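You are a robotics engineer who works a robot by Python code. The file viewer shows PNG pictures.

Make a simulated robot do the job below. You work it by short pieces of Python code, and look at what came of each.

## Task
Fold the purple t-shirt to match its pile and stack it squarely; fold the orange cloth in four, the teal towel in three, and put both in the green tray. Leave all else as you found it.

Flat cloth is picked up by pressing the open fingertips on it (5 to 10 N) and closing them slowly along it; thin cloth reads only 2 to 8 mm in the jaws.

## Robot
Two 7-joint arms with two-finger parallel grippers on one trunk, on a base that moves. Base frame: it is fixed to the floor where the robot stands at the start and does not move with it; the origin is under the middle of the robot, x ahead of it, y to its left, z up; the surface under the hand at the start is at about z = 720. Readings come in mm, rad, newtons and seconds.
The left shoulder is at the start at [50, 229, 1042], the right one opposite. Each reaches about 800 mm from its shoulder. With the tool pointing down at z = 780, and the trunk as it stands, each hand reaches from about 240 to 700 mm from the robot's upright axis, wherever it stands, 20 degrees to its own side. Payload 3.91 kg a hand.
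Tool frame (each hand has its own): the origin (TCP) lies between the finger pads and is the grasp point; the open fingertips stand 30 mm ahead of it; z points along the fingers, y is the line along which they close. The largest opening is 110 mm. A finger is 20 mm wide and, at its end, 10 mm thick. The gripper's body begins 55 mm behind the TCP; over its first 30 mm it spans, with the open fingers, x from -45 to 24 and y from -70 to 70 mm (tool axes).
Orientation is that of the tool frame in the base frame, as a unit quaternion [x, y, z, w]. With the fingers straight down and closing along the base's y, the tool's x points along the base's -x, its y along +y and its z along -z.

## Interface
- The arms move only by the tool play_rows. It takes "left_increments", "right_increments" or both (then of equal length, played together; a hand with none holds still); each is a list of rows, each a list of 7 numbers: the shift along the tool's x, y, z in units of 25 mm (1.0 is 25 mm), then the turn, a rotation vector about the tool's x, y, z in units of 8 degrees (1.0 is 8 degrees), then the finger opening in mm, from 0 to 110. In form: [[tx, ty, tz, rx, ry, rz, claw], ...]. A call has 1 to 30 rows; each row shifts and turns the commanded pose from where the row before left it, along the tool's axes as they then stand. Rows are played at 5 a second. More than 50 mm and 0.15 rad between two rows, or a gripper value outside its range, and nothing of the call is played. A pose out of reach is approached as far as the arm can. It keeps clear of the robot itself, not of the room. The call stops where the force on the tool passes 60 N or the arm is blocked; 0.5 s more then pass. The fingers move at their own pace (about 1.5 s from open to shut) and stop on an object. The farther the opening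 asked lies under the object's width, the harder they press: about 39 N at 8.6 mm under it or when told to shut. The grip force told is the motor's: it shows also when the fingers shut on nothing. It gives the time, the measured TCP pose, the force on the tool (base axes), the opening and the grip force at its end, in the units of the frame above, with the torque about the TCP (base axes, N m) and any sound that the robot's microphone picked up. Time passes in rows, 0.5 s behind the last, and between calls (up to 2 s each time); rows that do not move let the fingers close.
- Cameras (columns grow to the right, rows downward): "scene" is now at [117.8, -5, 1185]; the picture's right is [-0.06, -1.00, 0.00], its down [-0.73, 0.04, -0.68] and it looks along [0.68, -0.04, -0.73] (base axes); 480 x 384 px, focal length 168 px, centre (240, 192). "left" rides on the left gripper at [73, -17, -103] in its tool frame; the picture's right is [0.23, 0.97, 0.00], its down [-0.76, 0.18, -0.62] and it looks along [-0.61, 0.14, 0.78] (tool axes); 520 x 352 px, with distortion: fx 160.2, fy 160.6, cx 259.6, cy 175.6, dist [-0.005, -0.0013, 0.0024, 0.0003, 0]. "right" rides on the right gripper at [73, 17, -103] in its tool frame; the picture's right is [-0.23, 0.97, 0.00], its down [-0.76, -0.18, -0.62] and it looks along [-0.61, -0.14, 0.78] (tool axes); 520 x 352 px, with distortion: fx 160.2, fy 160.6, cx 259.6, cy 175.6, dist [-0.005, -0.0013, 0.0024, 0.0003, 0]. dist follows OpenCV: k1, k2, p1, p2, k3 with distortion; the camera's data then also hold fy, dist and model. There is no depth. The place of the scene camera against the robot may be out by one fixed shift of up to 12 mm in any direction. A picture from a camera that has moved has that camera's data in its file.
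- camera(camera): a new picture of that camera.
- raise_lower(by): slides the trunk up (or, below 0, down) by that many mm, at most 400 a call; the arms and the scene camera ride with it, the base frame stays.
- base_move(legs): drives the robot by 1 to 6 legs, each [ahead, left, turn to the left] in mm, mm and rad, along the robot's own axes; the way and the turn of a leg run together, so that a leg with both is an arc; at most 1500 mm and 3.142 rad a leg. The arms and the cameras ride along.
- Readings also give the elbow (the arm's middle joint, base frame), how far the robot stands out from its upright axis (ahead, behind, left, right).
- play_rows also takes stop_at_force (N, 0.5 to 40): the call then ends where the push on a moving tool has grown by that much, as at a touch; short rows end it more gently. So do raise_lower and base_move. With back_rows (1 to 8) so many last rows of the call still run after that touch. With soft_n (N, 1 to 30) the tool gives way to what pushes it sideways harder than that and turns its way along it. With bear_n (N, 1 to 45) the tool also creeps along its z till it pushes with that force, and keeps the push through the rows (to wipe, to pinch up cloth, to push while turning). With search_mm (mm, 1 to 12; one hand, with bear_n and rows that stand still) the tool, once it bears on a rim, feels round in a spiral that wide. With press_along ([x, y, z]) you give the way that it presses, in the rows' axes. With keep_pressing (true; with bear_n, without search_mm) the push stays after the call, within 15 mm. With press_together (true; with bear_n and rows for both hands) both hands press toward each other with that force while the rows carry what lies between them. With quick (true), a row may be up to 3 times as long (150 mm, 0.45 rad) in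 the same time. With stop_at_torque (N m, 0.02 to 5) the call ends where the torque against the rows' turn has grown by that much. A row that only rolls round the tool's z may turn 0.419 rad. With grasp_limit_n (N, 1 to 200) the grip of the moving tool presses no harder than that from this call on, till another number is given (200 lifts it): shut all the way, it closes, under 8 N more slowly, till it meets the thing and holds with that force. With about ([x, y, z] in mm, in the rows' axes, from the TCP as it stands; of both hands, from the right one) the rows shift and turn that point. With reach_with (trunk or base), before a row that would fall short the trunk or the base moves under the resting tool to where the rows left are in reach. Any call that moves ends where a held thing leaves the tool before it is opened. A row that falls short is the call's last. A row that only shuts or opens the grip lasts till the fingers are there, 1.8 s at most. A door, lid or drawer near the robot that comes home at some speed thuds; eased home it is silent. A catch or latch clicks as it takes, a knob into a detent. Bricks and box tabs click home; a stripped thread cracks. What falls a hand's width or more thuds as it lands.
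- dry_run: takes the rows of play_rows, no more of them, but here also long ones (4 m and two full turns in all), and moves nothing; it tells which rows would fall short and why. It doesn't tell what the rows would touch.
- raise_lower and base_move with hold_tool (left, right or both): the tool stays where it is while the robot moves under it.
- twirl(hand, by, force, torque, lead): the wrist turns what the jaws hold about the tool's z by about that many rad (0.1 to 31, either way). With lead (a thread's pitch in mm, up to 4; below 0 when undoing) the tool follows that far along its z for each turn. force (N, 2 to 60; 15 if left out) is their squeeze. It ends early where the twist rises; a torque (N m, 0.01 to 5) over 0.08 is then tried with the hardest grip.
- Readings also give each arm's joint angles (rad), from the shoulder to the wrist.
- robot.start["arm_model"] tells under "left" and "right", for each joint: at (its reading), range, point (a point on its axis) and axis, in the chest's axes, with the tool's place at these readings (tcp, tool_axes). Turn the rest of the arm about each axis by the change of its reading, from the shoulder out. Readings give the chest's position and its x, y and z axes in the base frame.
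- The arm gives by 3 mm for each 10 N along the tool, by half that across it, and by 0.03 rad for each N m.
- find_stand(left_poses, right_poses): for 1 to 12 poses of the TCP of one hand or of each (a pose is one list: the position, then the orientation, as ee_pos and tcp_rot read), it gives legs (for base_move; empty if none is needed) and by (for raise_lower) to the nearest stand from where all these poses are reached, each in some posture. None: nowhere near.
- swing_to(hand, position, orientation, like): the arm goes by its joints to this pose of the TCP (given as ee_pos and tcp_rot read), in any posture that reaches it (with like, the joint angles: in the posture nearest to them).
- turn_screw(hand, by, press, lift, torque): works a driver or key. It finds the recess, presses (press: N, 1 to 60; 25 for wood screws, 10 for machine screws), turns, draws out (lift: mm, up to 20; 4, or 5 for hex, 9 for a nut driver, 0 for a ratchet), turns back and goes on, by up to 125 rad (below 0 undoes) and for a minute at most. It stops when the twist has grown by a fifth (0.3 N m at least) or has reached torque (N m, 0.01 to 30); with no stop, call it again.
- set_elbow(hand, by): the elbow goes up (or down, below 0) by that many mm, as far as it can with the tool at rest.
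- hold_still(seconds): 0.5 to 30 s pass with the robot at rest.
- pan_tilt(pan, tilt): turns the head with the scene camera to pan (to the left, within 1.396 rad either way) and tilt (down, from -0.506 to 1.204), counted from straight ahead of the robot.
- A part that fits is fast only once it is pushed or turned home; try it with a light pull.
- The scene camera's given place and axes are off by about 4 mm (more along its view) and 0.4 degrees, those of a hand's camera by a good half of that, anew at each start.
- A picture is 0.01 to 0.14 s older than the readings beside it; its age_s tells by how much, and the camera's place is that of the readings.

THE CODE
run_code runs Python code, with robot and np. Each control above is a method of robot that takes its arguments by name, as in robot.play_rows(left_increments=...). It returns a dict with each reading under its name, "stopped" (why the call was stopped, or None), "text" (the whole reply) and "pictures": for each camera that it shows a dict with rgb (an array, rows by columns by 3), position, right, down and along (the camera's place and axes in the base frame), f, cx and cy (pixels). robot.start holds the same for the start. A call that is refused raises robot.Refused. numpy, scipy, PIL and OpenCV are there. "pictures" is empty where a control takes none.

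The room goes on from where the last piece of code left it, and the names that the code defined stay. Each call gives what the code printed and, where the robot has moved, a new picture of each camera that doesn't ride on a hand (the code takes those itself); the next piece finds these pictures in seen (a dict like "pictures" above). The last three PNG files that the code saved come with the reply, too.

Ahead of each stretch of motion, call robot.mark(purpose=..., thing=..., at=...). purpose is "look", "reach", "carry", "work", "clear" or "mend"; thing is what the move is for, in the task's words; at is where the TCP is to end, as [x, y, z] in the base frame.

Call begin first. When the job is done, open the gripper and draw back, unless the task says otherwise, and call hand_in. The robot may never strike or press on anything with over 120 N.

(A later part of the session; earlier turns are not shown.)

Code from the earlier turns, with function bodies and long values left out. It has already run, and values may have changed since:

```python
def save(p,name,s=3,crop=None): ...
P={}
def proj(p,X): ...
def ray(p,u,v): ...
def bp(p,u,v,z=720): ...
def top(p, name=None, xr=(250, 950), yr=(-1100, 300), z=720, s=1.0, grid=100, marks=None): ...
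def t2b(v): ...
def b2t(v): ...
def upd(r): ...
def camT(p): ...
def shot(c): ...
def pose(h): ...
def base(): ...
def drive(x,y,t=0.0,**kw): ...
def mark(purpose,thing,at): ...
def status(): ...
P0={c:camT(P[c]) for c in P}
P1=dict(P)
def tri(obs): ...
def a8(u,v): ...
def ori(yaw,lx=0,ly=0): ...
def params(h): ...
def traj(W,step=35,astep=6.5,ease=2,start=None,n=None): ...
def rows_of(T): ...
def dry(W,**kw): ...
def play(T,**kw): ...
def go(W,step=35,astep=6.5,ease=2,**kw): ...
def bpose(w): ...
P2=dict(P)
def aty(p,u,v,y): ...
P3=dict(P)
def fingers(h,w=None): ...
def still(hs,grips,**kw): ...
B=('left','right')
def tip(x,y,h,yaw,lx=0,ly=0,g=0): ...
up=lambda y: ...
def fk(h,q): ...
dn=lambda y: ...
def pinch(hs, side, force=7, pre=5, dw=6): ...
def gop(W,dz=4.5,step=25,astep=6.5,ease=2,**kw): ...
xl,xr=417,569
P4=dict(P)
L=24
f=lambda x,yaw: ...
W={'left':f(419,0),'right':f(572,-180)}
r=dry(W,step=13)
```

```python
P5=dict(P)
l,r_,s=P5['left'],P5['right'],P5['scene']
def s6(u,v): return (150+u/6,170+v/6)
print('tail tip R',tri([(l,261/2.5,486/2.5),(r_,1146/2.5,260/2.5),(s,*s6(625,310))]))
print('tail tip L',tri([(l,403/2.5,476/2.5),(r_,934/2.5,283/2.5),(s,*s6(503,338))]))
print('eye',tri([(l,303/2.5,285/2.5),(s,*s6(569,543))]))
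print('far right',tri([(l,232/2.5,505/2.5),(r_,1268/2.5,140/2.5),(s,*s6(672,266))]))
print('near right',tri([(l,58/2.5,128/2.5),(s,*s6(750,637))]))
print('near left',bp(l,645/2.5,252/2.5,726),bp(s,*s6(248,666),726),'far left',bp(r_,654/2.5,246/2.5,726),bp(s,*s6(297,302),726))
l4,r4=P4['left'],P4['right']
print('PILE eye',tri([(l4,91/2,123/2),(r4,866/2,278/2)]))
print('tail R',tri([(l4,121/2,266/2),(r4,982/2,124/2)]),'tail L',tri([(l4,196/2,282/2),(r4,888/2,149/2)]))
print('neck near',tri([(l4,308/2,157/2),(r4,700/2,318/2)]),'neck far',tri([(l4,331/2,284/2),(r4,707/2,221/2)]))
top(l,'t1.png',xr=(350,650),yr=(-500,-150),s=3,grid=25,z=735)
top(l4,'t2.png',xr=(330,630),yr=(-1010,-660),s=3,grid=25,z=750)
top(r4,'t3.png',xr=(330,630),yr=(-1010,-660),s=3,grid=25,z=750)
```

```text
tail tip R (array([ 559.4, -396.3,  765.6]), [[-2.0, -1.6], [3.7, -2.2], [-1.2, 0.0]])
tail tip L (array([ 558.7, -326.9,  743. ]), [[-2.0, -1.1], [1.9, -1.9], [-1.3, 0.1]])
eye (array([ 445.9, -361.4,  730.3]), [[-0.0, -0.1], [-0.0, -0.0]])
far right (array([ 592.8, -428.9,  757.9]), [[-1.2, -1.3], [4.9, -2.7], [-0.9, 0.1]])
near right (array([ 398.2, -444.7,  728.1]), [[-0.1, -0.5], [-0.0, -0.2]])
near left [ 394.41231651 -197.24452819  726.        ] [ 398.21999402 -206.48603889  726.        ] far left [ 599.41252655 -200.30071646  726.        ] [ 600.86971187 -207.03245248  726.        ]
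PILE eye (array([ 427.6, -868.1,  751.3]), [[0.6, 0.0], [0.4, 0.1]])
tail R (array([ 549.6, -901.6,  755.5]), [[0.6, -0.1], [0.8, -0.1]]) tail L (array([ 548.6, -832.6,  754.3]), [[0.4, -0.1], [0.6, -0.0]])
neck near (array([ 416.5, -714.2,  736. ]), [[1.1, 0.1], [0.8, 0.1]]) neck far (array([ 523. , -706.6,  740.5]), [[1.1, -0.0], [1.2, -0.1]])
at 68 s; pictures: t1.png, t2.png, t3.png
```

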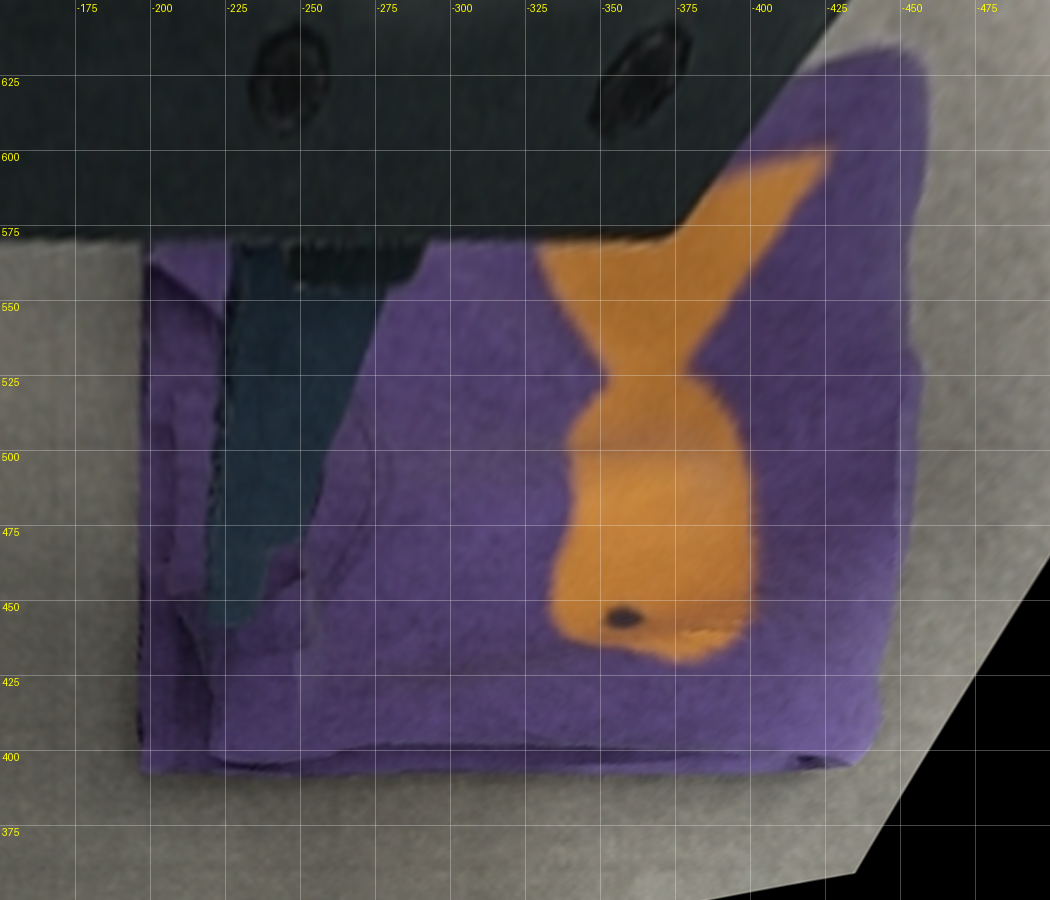

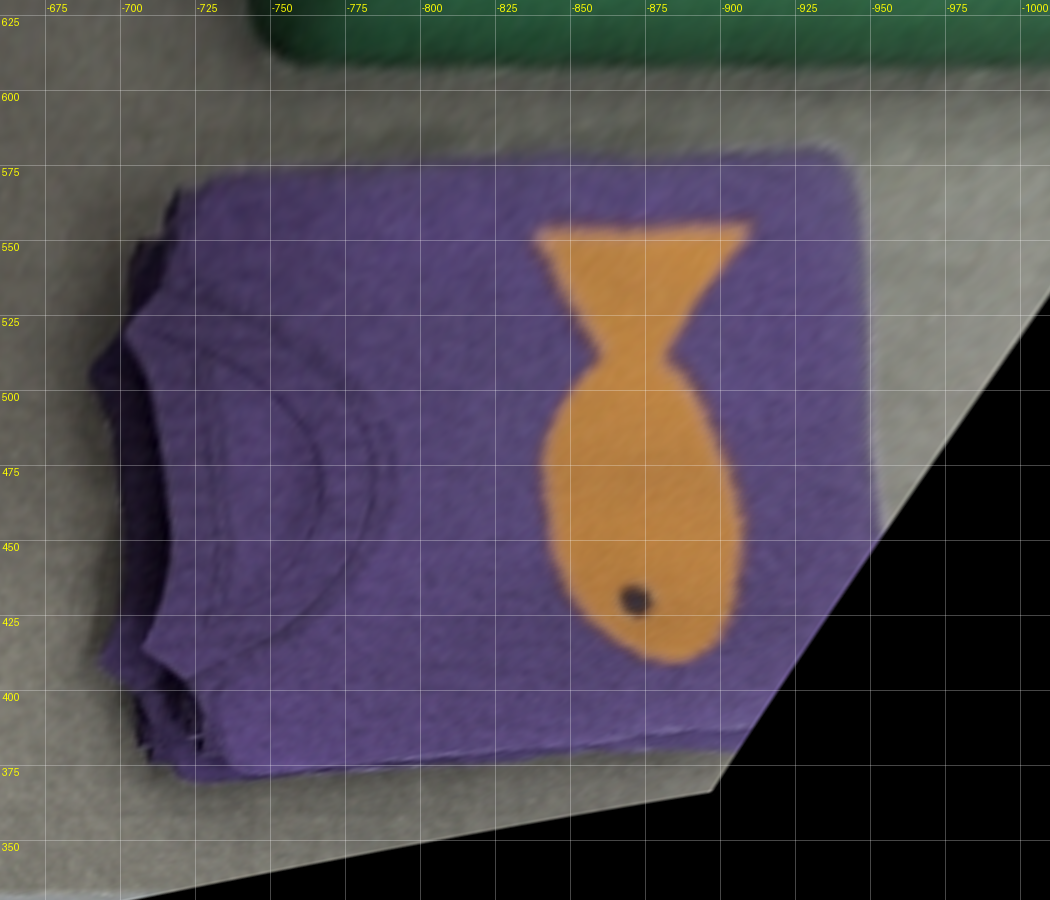

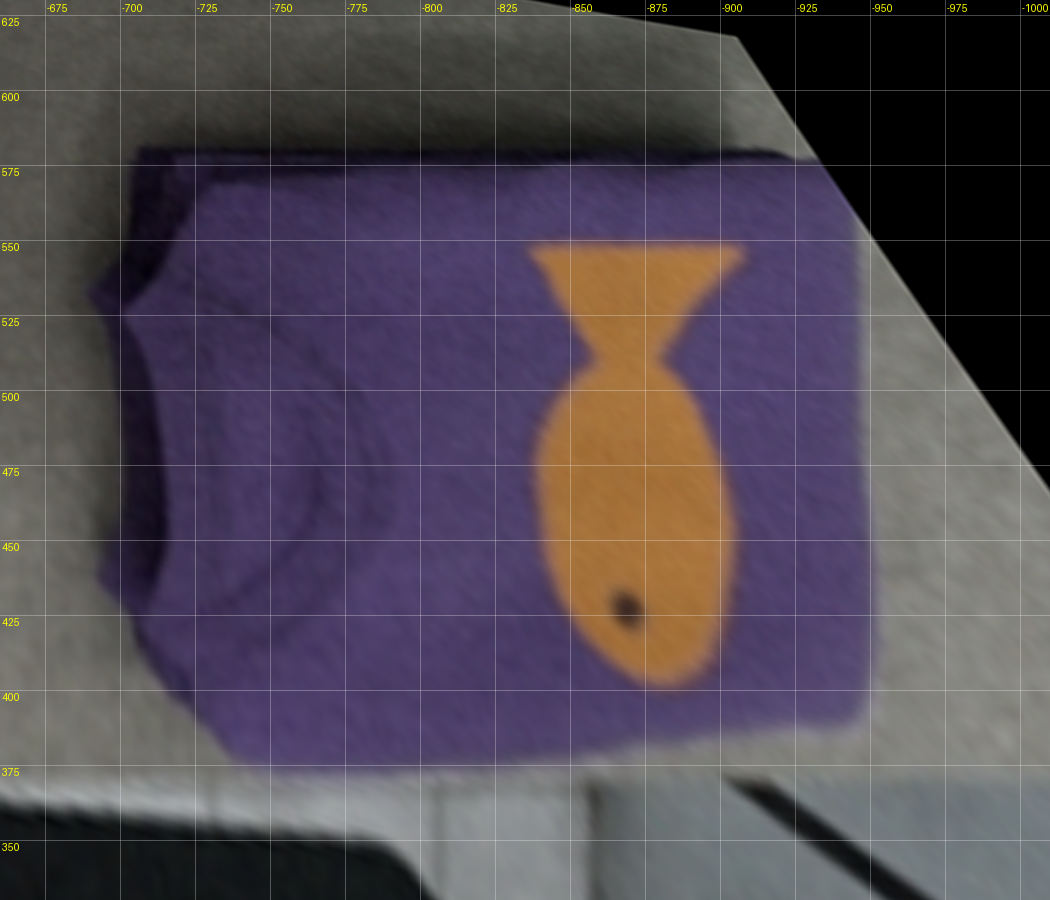

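```python
print('pink tip',tri([(P2['scene'],1347/3,608/3),(P1['right'],105/2.5,514/2.5),(P0['right'],120/2.5,660/2.5)]))
print('pink tip',tri([(P2['scene'],1347/3,608/3),(P1['right'],105/2.5,514/2.5)]))
print('green corner',tri([(P2['scene'],1205/3,441/3),(P1['right'],166/2.5,610/2.5)]))
print('black bar on floor',bp(P2['scene'],1222/3,813/3,0),bp(P2['scene'],1330/3,958/3,0),bp(P0['right'],120/2.5,228/2.5,0))
print('box on floor',bp(P2['right'],240/2.5,488/2.5,0),bp(P2['right'],340/2.5,498/2.5,0),'chair foot',bp(P2['right'],245/2.5,425/2.5,0),bp(P2['right'],100/2.5,443/2.5,0),'red',bp(P2['right'],125/2.5,380/2.5,0))
print('left cabinet foot',bp(P0['scene'],240/3,763/3,0),bp(P0['scene'],80/3,1150/3,0),'bin pedal',bp(P0['scene'],440/3,785/3,0))
s=P2['scene']
print('tray rim',[tri([(s,a/3,b/3),(P3['scene'],c,d)]) for a,b,c,d in []])
print('tray base near',bp(s,915/3,560/3,722),bp(s,1215/3,545/3,722))
```

```text
pink tip (array([  555.2, -1331.5,   683.5]), [[-0.2, 1.5], [-0.5, 1.8], [0.2, 0.0]])
pink tip (array([  557.3, -1336.6,   680.7]), [[-0.1, 1.5], [-0.1, 1.9]])
green corner (array([ 502.5, -901.8,  931.4]), [[-7.7, 18.4], [-17.5, 38.5]])
black bar on floor [  510.83477295 -1652.82314162     0.        ] [  250.00205567 -1664.19892916     0.        ] [  -77.65747073 -1314.28791304     0.        ]
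box on floor [-1.05673278e+03 -1.30423148e+03  1.13686838e-13] [-7.42987162e+02 -1.43177637e+03  1.13686838e-13] chair foot [ -805.32719616 -1077.29659133     0.        ] [-1333.83999153 -1024.43334337     0.        ] red [-1012.59561441  -860.17143887     0.        ]
left cabinet foot [863.79555938 971.49215518   0.        ] [233.43673316 972.22340398   0.        ] bin pedal [696.10763678 500.55134032   0.        ]
tray rim []
tray base near [ 644.68295732 -789.51686864  722.        ] [  647.77234855 -1197.9118346    722.        ]
at 68 s; pictures: none, as the robot has not moved
```

```python
W={'left':[tip(420,-400,82,0,0,0,54),tip(420,-437,60,0,0,0,54)],'right':[tip(573,-400,82,-180,0,0,54),tip(573,-437,60,-180,0,0,54)]}
r=dry(W)
if 'every row' in r['text']:
    mark('reach','purple t-shirt',[420,-437,765])
    go(W); status()
for c in('left','right'): shot(c)
top(P['left'],'t2.png',xr=(360,560),yr=(-520,-320),s=4,grid=20,z=732,marks=fingers('left'))
top(P['right'],'t3.png',xr=(440,640),yr=(-520,-320),s=4,grid=20,z=732,marks=fingers('right'))
save(P['right'],'right.png',4,(130,40,390,240))
```

```text
rows 10 | every row is in reach
left [ 419.7 -437.7  812.3] z [ 0. -0. -1.] y [ 0.  1. -0.] F [-0.2  0.2  0.2] w 53.8 gf 0.1 q [ 1.15 -0.06 -1.55  1.76  1.16 -1.68  1.78]
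right [ 573.5 -437.   811.4] z [-0.01  0.   -1.  ] y [ 0. -1. -0.] F [ 0.2 -0.1  0.3] w 53.8 gf 0.0 q [ 1.3   0.56 -1.54  1.76 -1.82  1.5   1.2 ]
base [ 1.33925e+02 -3.32532e+02  3.00000e-03] chest [192.4, -302.3, 1101.6] clock 70.7
at 71 s; pictures: scene, t2.png, t3.png, right.png
```

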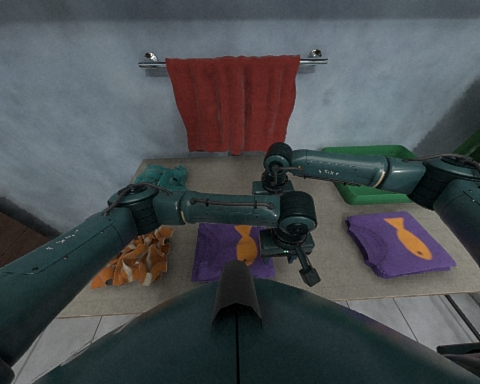

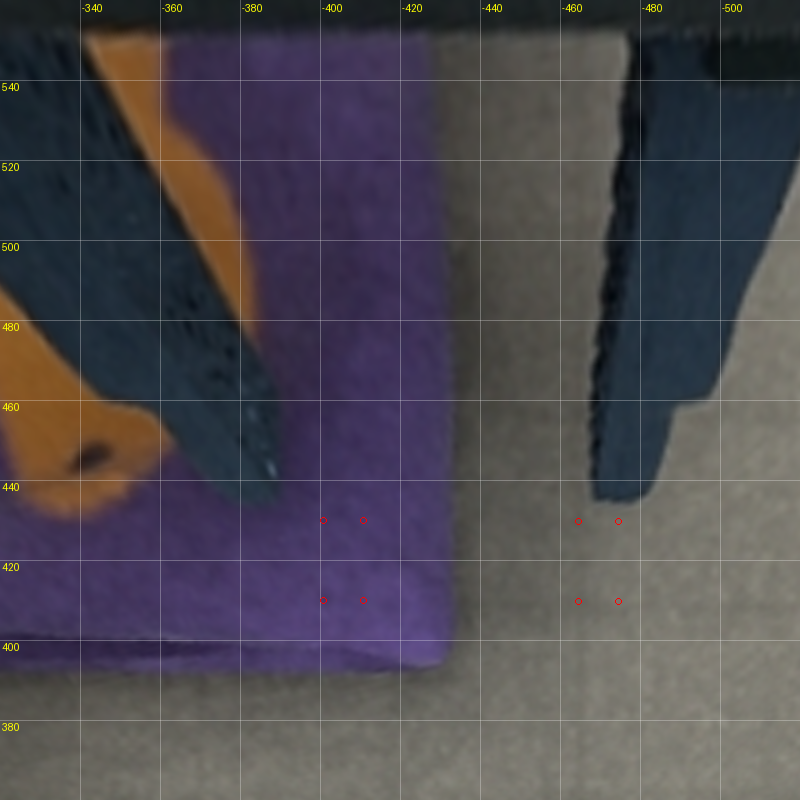

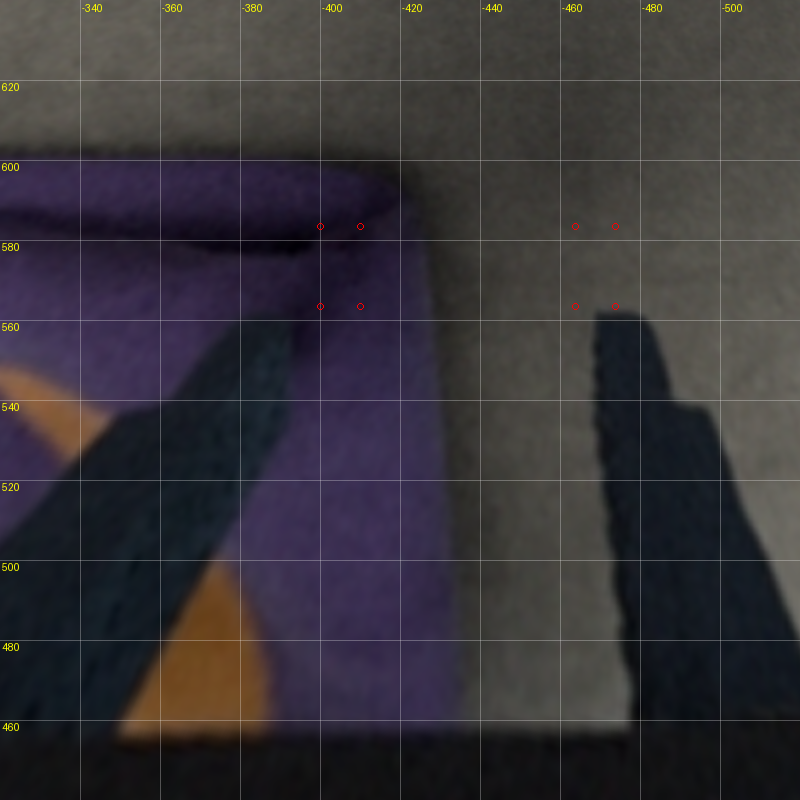

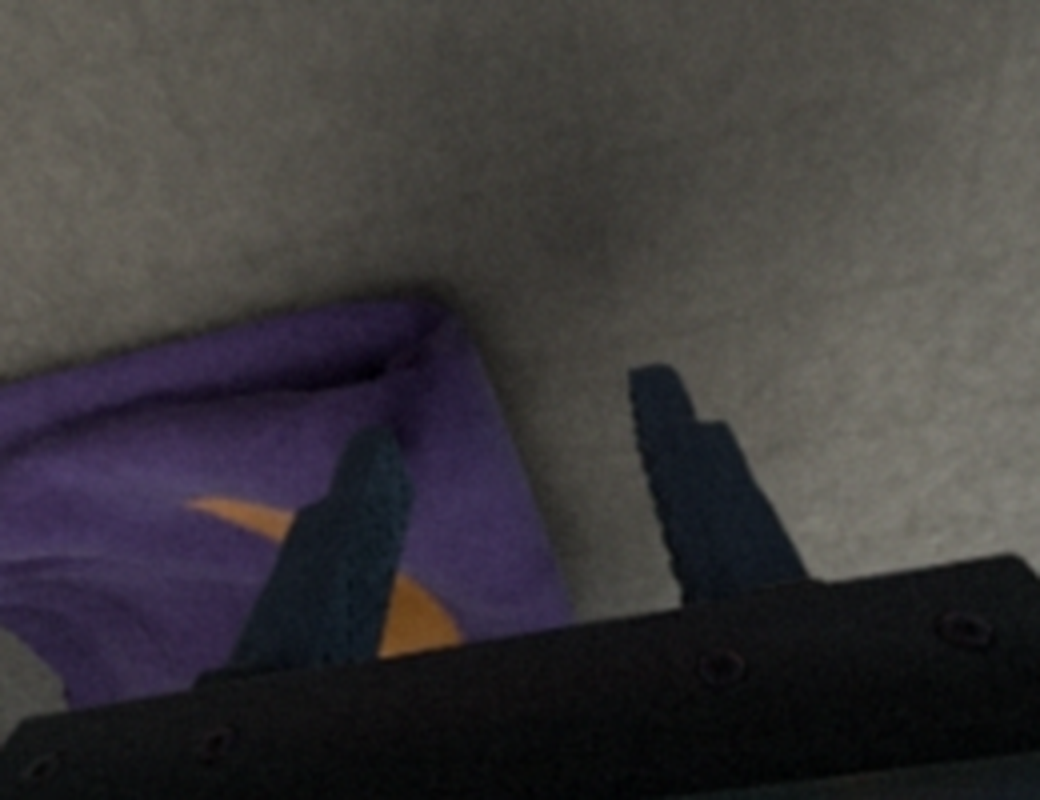

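```python
W={'left':[tip(421,-429,45,0,0,0,54),tip(421,-429,15,0,0,0,54)],'right':[tip(571,-427,48,-180,0,0,54),tip(571,-427,15,-180,0,0,54)]}
go(W,step=16,ease=1)
pinch(B,{'left':1,'right':-1},force=9,pre=6); status()
for c in('left','right'): shot(c); save(P[c],c+'.png',4,(130,40,390,240))
shot('scene');save(P['scene'],'scene.png',6,(150,170,330,300))
```

```text
left [ 420.3 -405.8  757.3] z [ 0.   -0.01 -1.  ] y [ 0.01  1.   -0.01] F [ 0.2 -4.3  8.1] w 7.2 gf 17.1 q [ 1.06  0.05 -1.64  1.79  1.06 -1.59  1.73]
right [ 570.9 -403.1  758.8] z [ 0.01 -0.   -1.  ] y [ 0. -1.  0.] F [-0.8 -3.9  9.3] w 5.0 gf 6.9 q [ 1.21  0.45 -1.59  1.65 -1.92  1.42  1.23]
base [ 1.33907e+02 -3.32631e+02  3.00000e-03] chest [191.6, -302.5, 1101.7] clock 75.6
at 76 s; pictures: scene, left.png, right.png, scene.png
```

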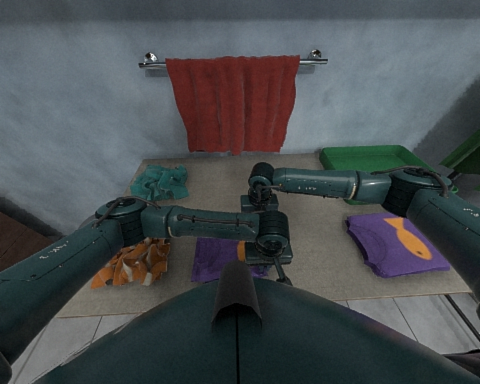

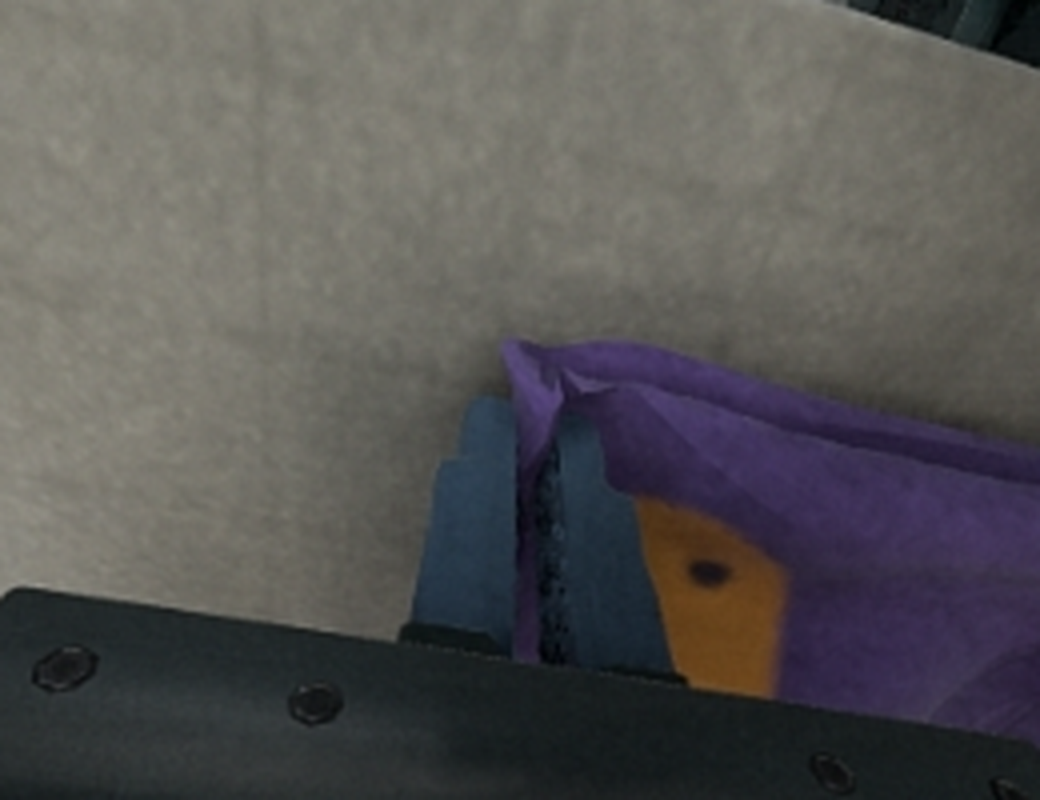

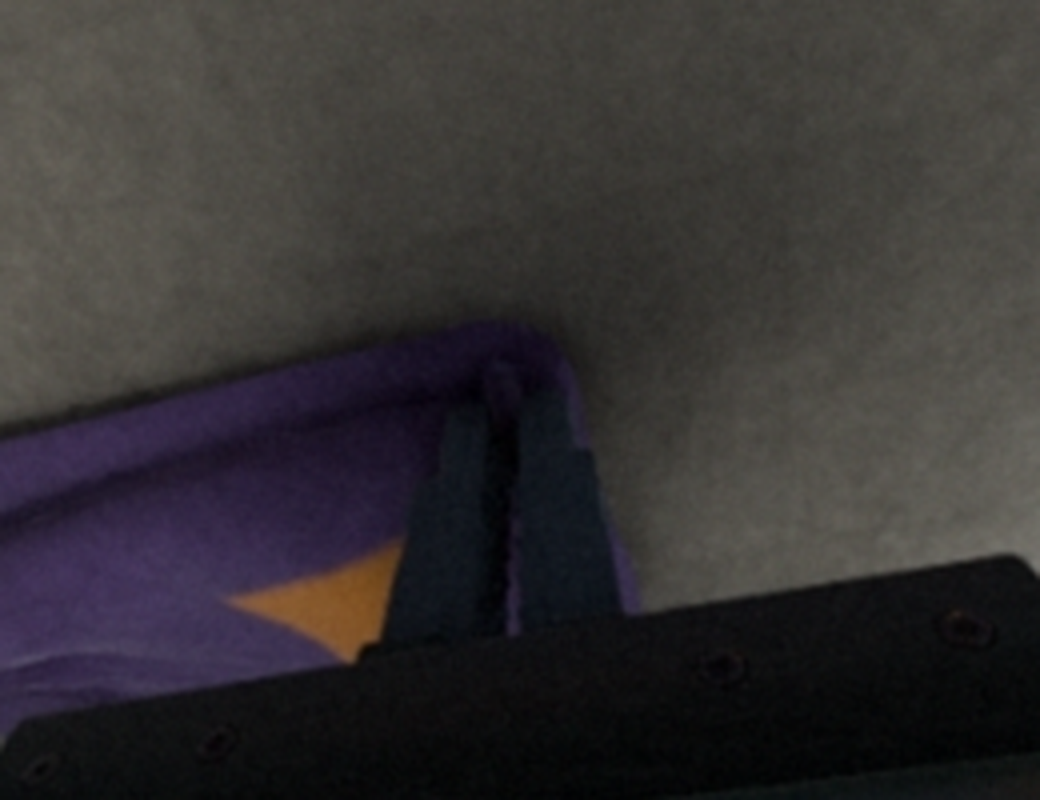

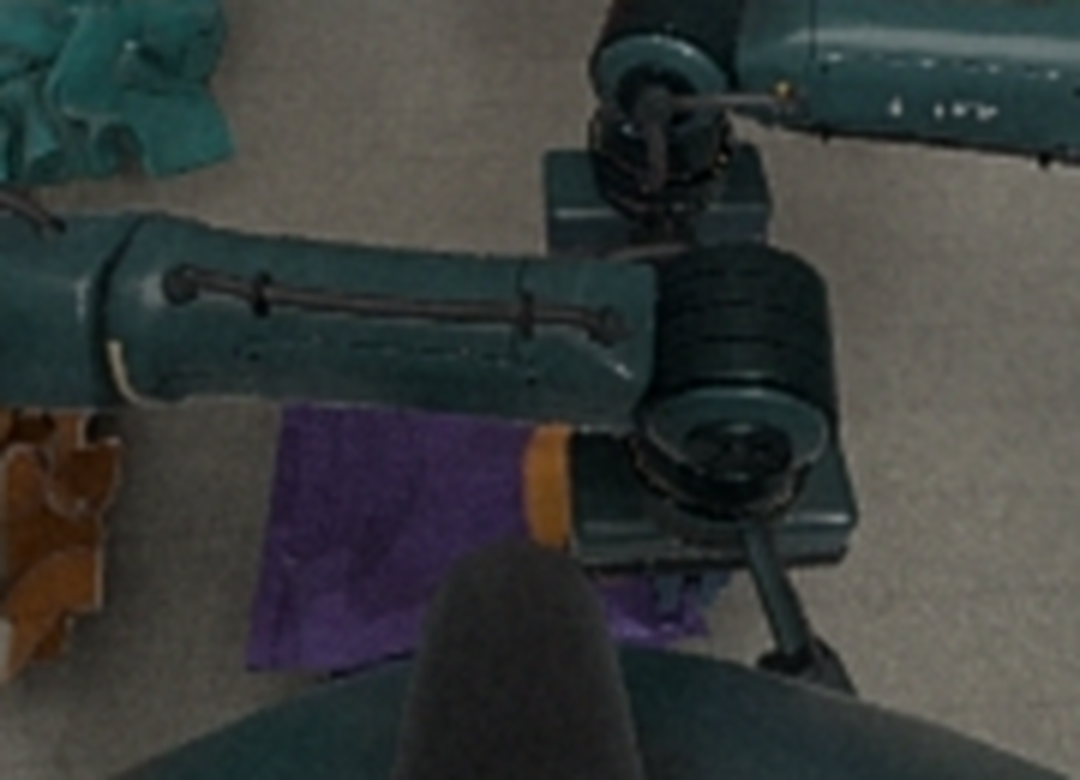

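```python
mark('carry','purple t-shirt',[402,-920,790])
W={'left':[tip(420,-400,30,0,0,0),tip(420,-392,70,0,0,0)],'right':[tip(571,-398,32,-180,0,0),tip(571,-391,70,-180,0,0)]}
gop(W,step=20); status()
for c in('left','right'): shot(c); save(P[c],c+'.png',4,(110,20,410,240))
shot('scene');save(P['scene'],'scene.png',6,(150,170,330,300))
```

```text
left [ 421.2 -389.5  822.7] z [-0.  0. -1.] y [-0.01  1.    0.  ] F [ 0.2  0.1 -0.2] w 7.0 gf 15.5 q [ 1.15  0.08 -1.52  1.92  1.18 -1.73  1.79]
right [ 571.  -390.1  822.9] z [-0.  0. -1.] y [ 0. -1. -0.] F [-0.2  0.   0.1] w 5.0 gf 6.5 q [ 1.3   0.43 -1.52  1.7  -1.82  1.54  1.27]
base [ 1.33925e+02 -3.32532e+02  3.00000e-03] chest [192.1, -302.1, 1101.6] clock 77.6
at 78 s; pictures: scene, left.png, right.png, scene.png
```

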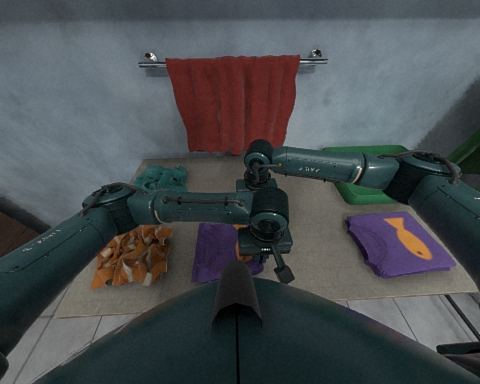

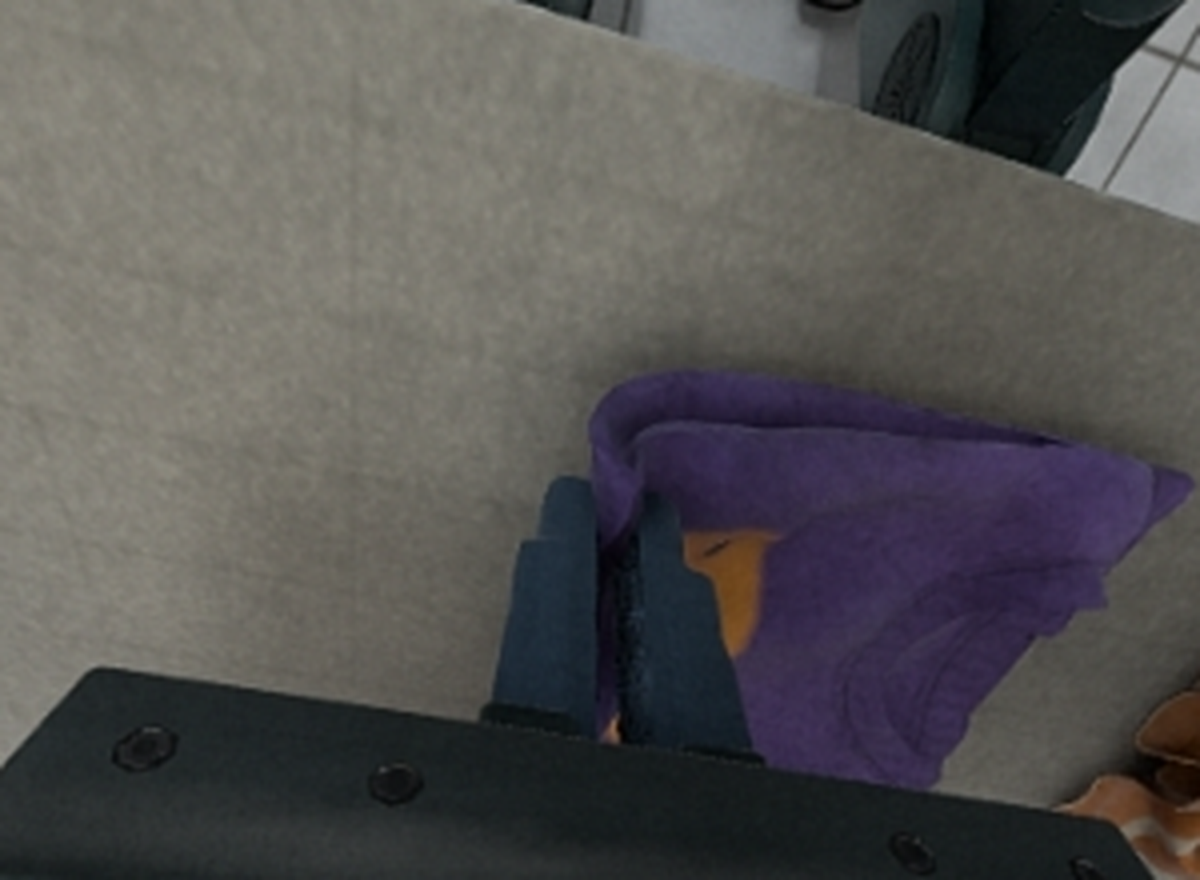

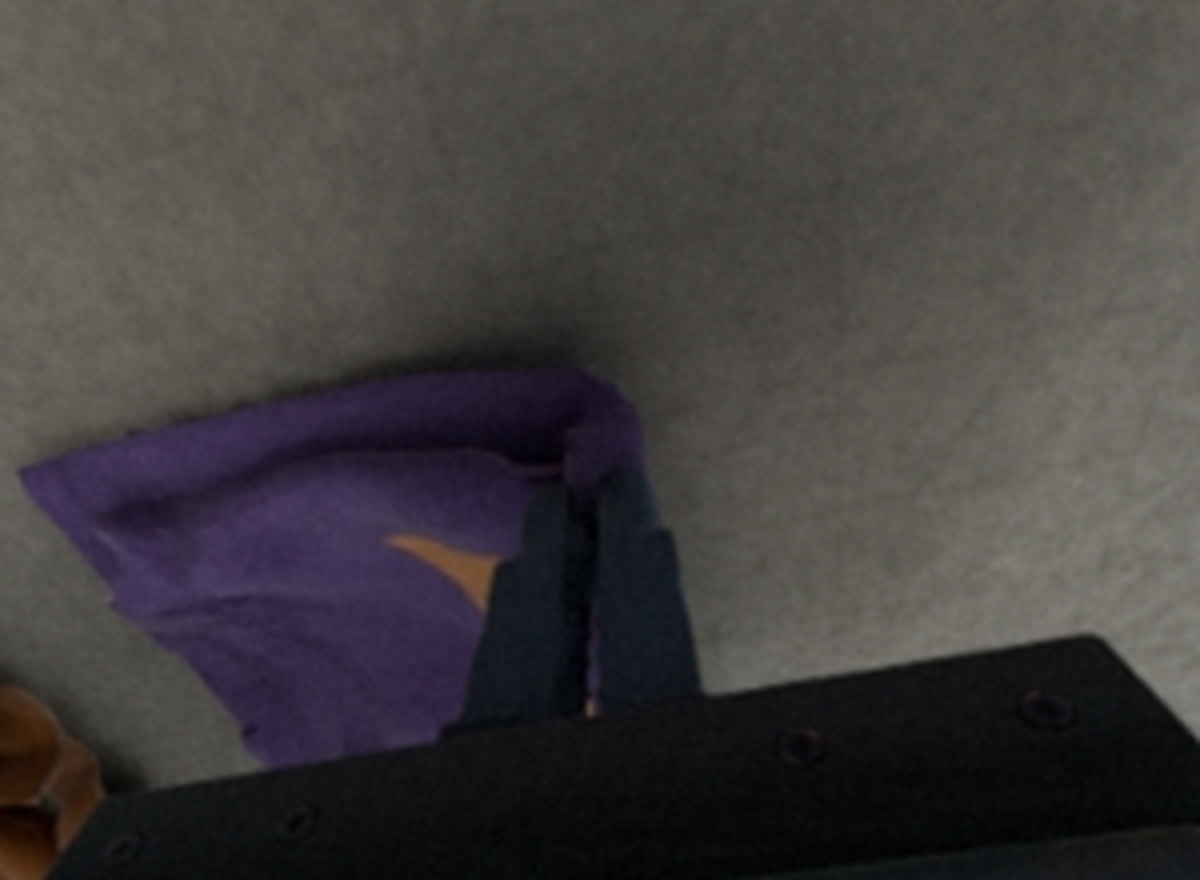

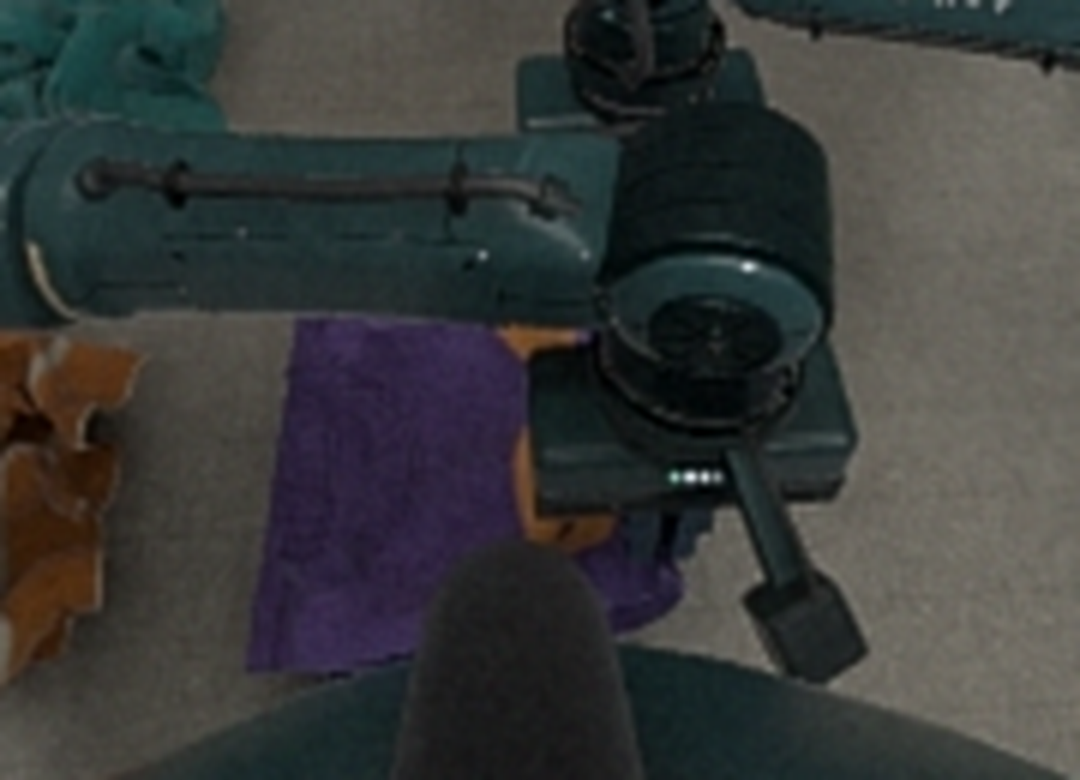

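```python
W={'left':[tip(420,-375,150,0,0,3),tip(420,-370,275,0,0,6)],'right':[tip(571,-375,150,-180,0,3),tip(571,-370,275,-180,0,6)]}
r=dry(W,step=25)
if 'every row' in r['text']: go(W,step=25)
status()
for c in('left','right'): shot(c); save(P[c],c+'.png',4,(110,20,410,240))
shot('scene');save(P['scene'],'scene.png',3)
```

```text
rows 11 | every row is in reach
left [ 420.4 -374.1 1026.3] z [-0.    0.11 -0.99] y [0.   0.99 0.11] F [ 0.3  0.2 -0.2] w 7.0 gf 15.5 q [ 1.85  0.07 -1.44  1.88  1.92 -1.73  1.84]
right [ 571.5 -373.5 1026.6] z [ 0.    0.1  -0.99] y [-0.   -0.99 -0.1 ] F [-0.1 -0.1  0.4] w 4.9 gf 6.0 q [ 1.66  0.41 -1.32  1.69 -1.43  1.74  1.31]
base [ 1.33925e+02 -3.32532e+02  3.00000e-03] chest [192.4, -301.9, 1102.9] clock 80.2
at 81 s; pictures: scene, left.png, right.png, scene.png
```

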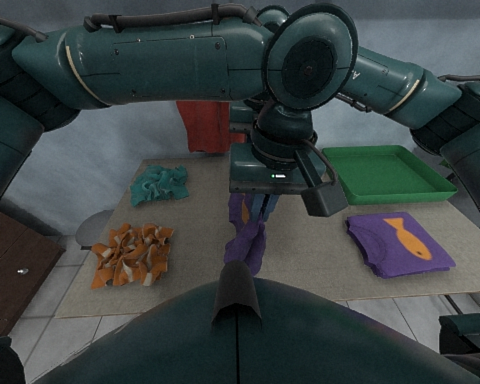

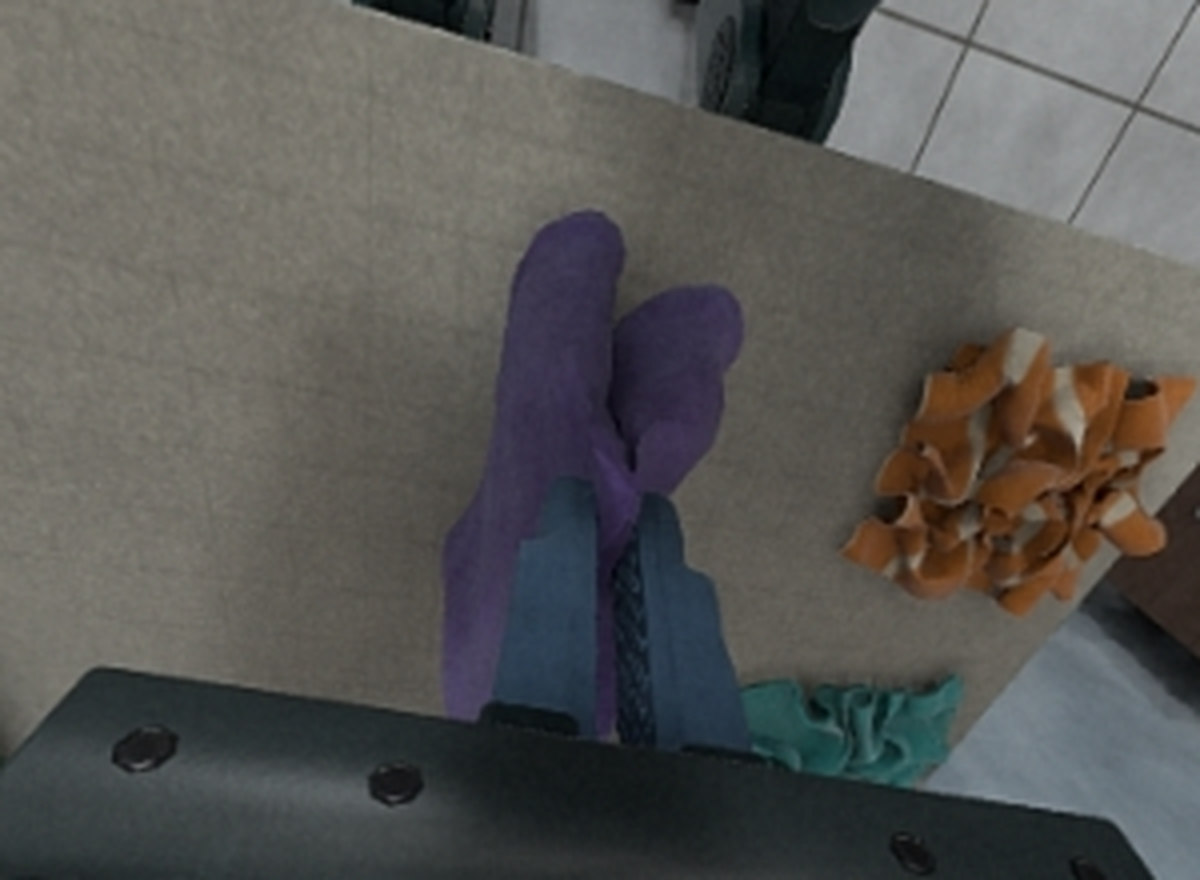

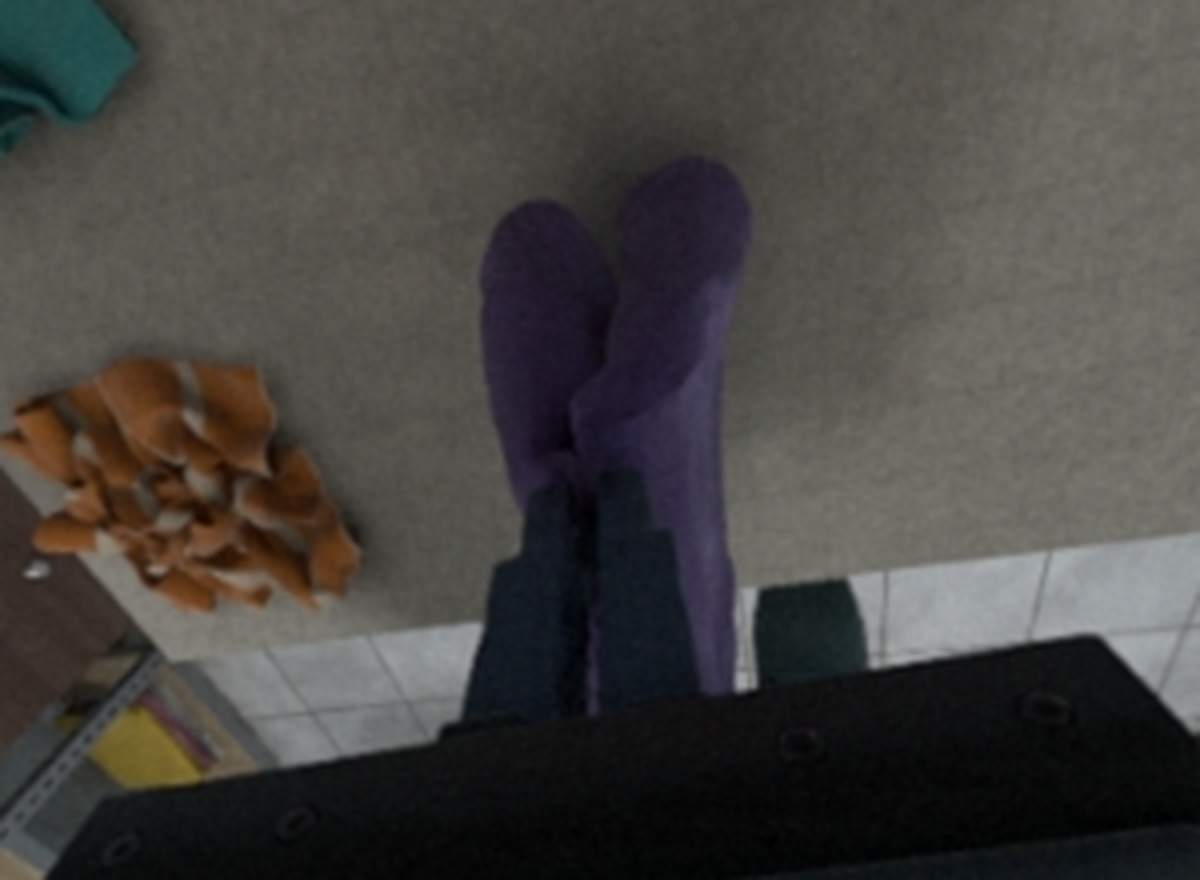

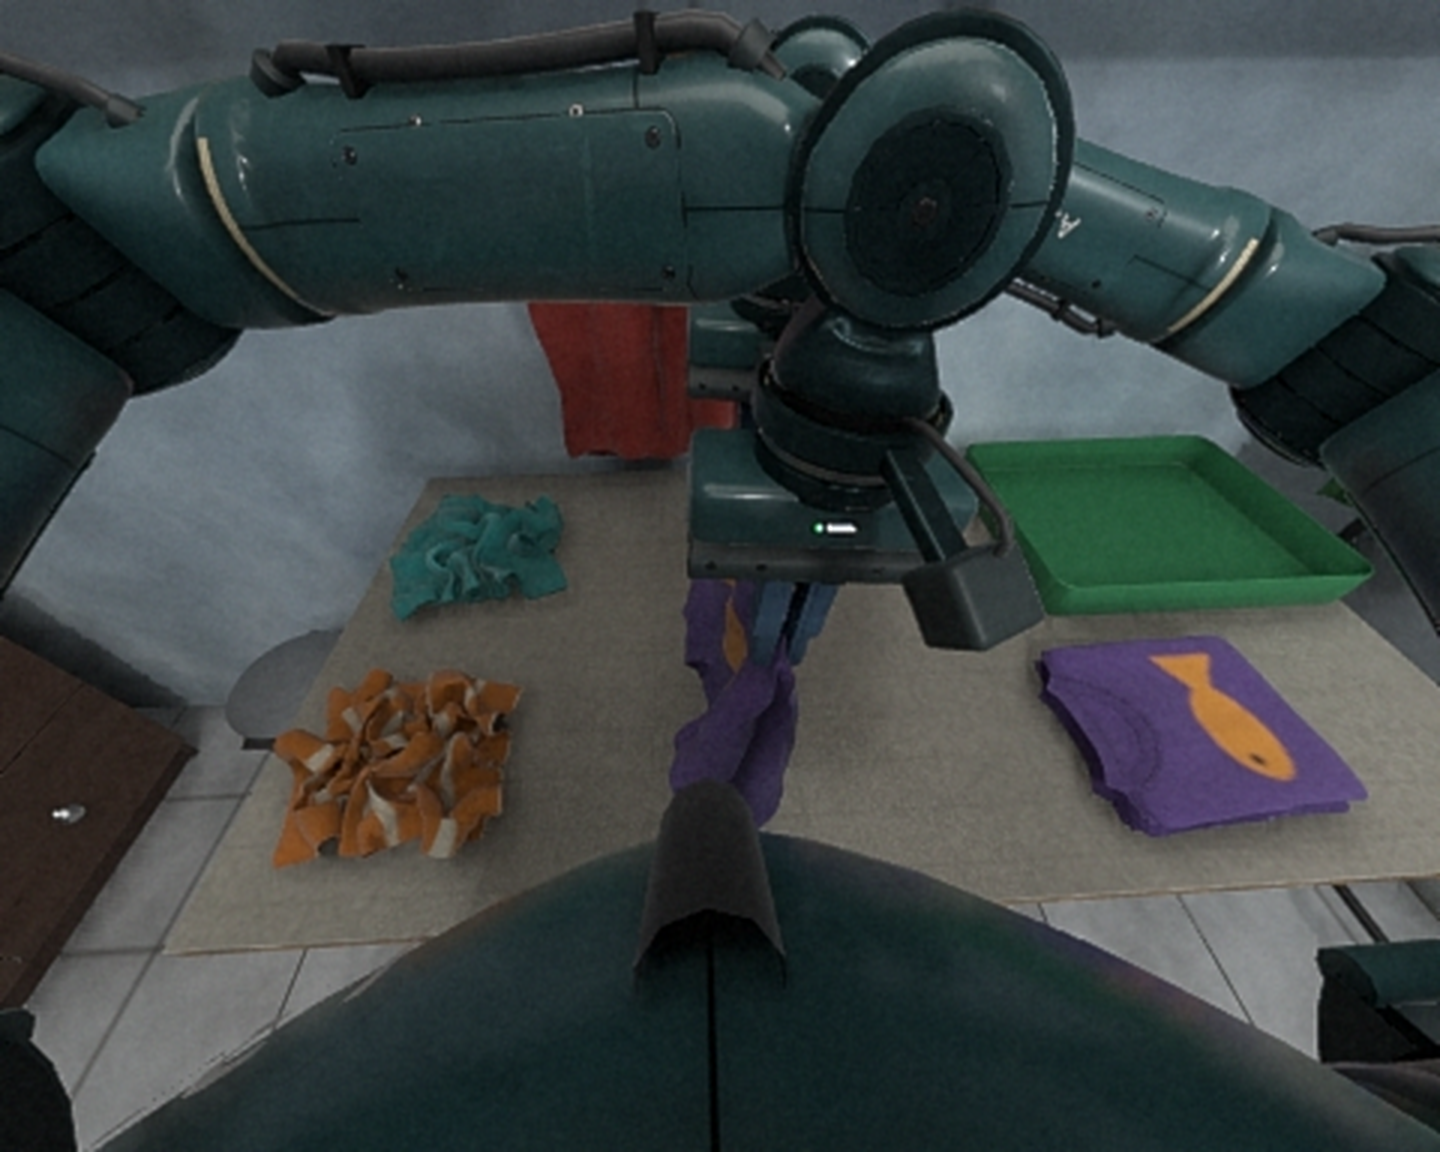

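```python
l,r_=P['left'],P['right']
for z in(775,790):
    print(z,'hem near',bp(l,110+585/4,20+212/4,z).round(),'hem right side',bp(l,110+520/4,20+270/4,z).round(),'collar near',bp(l,110+715/4,20+288/4,z+20).round(),'hem far',bp(r_,110+695/4,20+158/4,z).round(),bp(r_,110+748/4,20+220/4,z).round(),'collar far',bp(r_,110+540/4,20+202/4,z+20).round())
drive(112,-650,0); status()
```

```text
775 hem near [ 382. -362.  775.] hem right side [ 412. -388.  775.] collar near [ 397. -296.  795.] hem far [ 621. -404.  775.] [ 592. -425.  775.] collar far [ 622. -335.  795.]
790 hem near [ 380. -364.  790.] hem right side [ 409. -389.  790.] collar near [ 395. -301.  810.] hem far [ 622. -404.  790.] [ 594. -424.  790.] collar far [ 623. -338.  810.]
left [ 399.7 -690.2 1026.6] z [-0.01  0.11 -0.99] y [0.   0.99 0.11] F [ 0.4  0.3 -0.1] w 7.0 gf 15.7 q [ 1.85  0.07 -1.44  1.88  1.92 -1.73  1.84]
right [ 550.2 -690.6 1026.5] z [ 0.    0.11 -0.99] y [-0.01 -0.99 -0.11] F [-0.2 -0.3 -0.5] w 4.9 gf 6.3 q [ 1.65  0.42 -1.31  1.69 -1.43  1.74  1.31]
base [ 113.573 -646.433    0.   ] chest [228.9, -616.0, 1102.8] clock 85.8
at 86 s; pictures: scene
```

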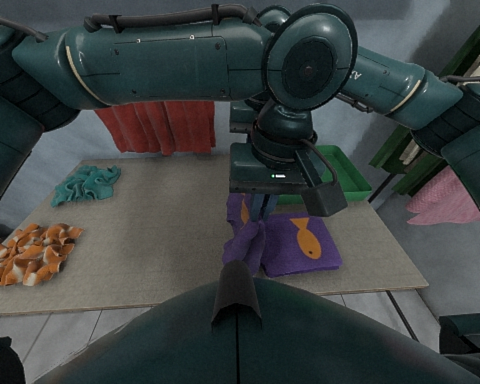

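```python
for c in('left','right'): shot(c); save(P[c],c+'.png',2.5)
shot('scene');save(P['scene'],'scene.png',3)
```

```text
at 87 s; pictures: left.png, right.png, scene.png
```

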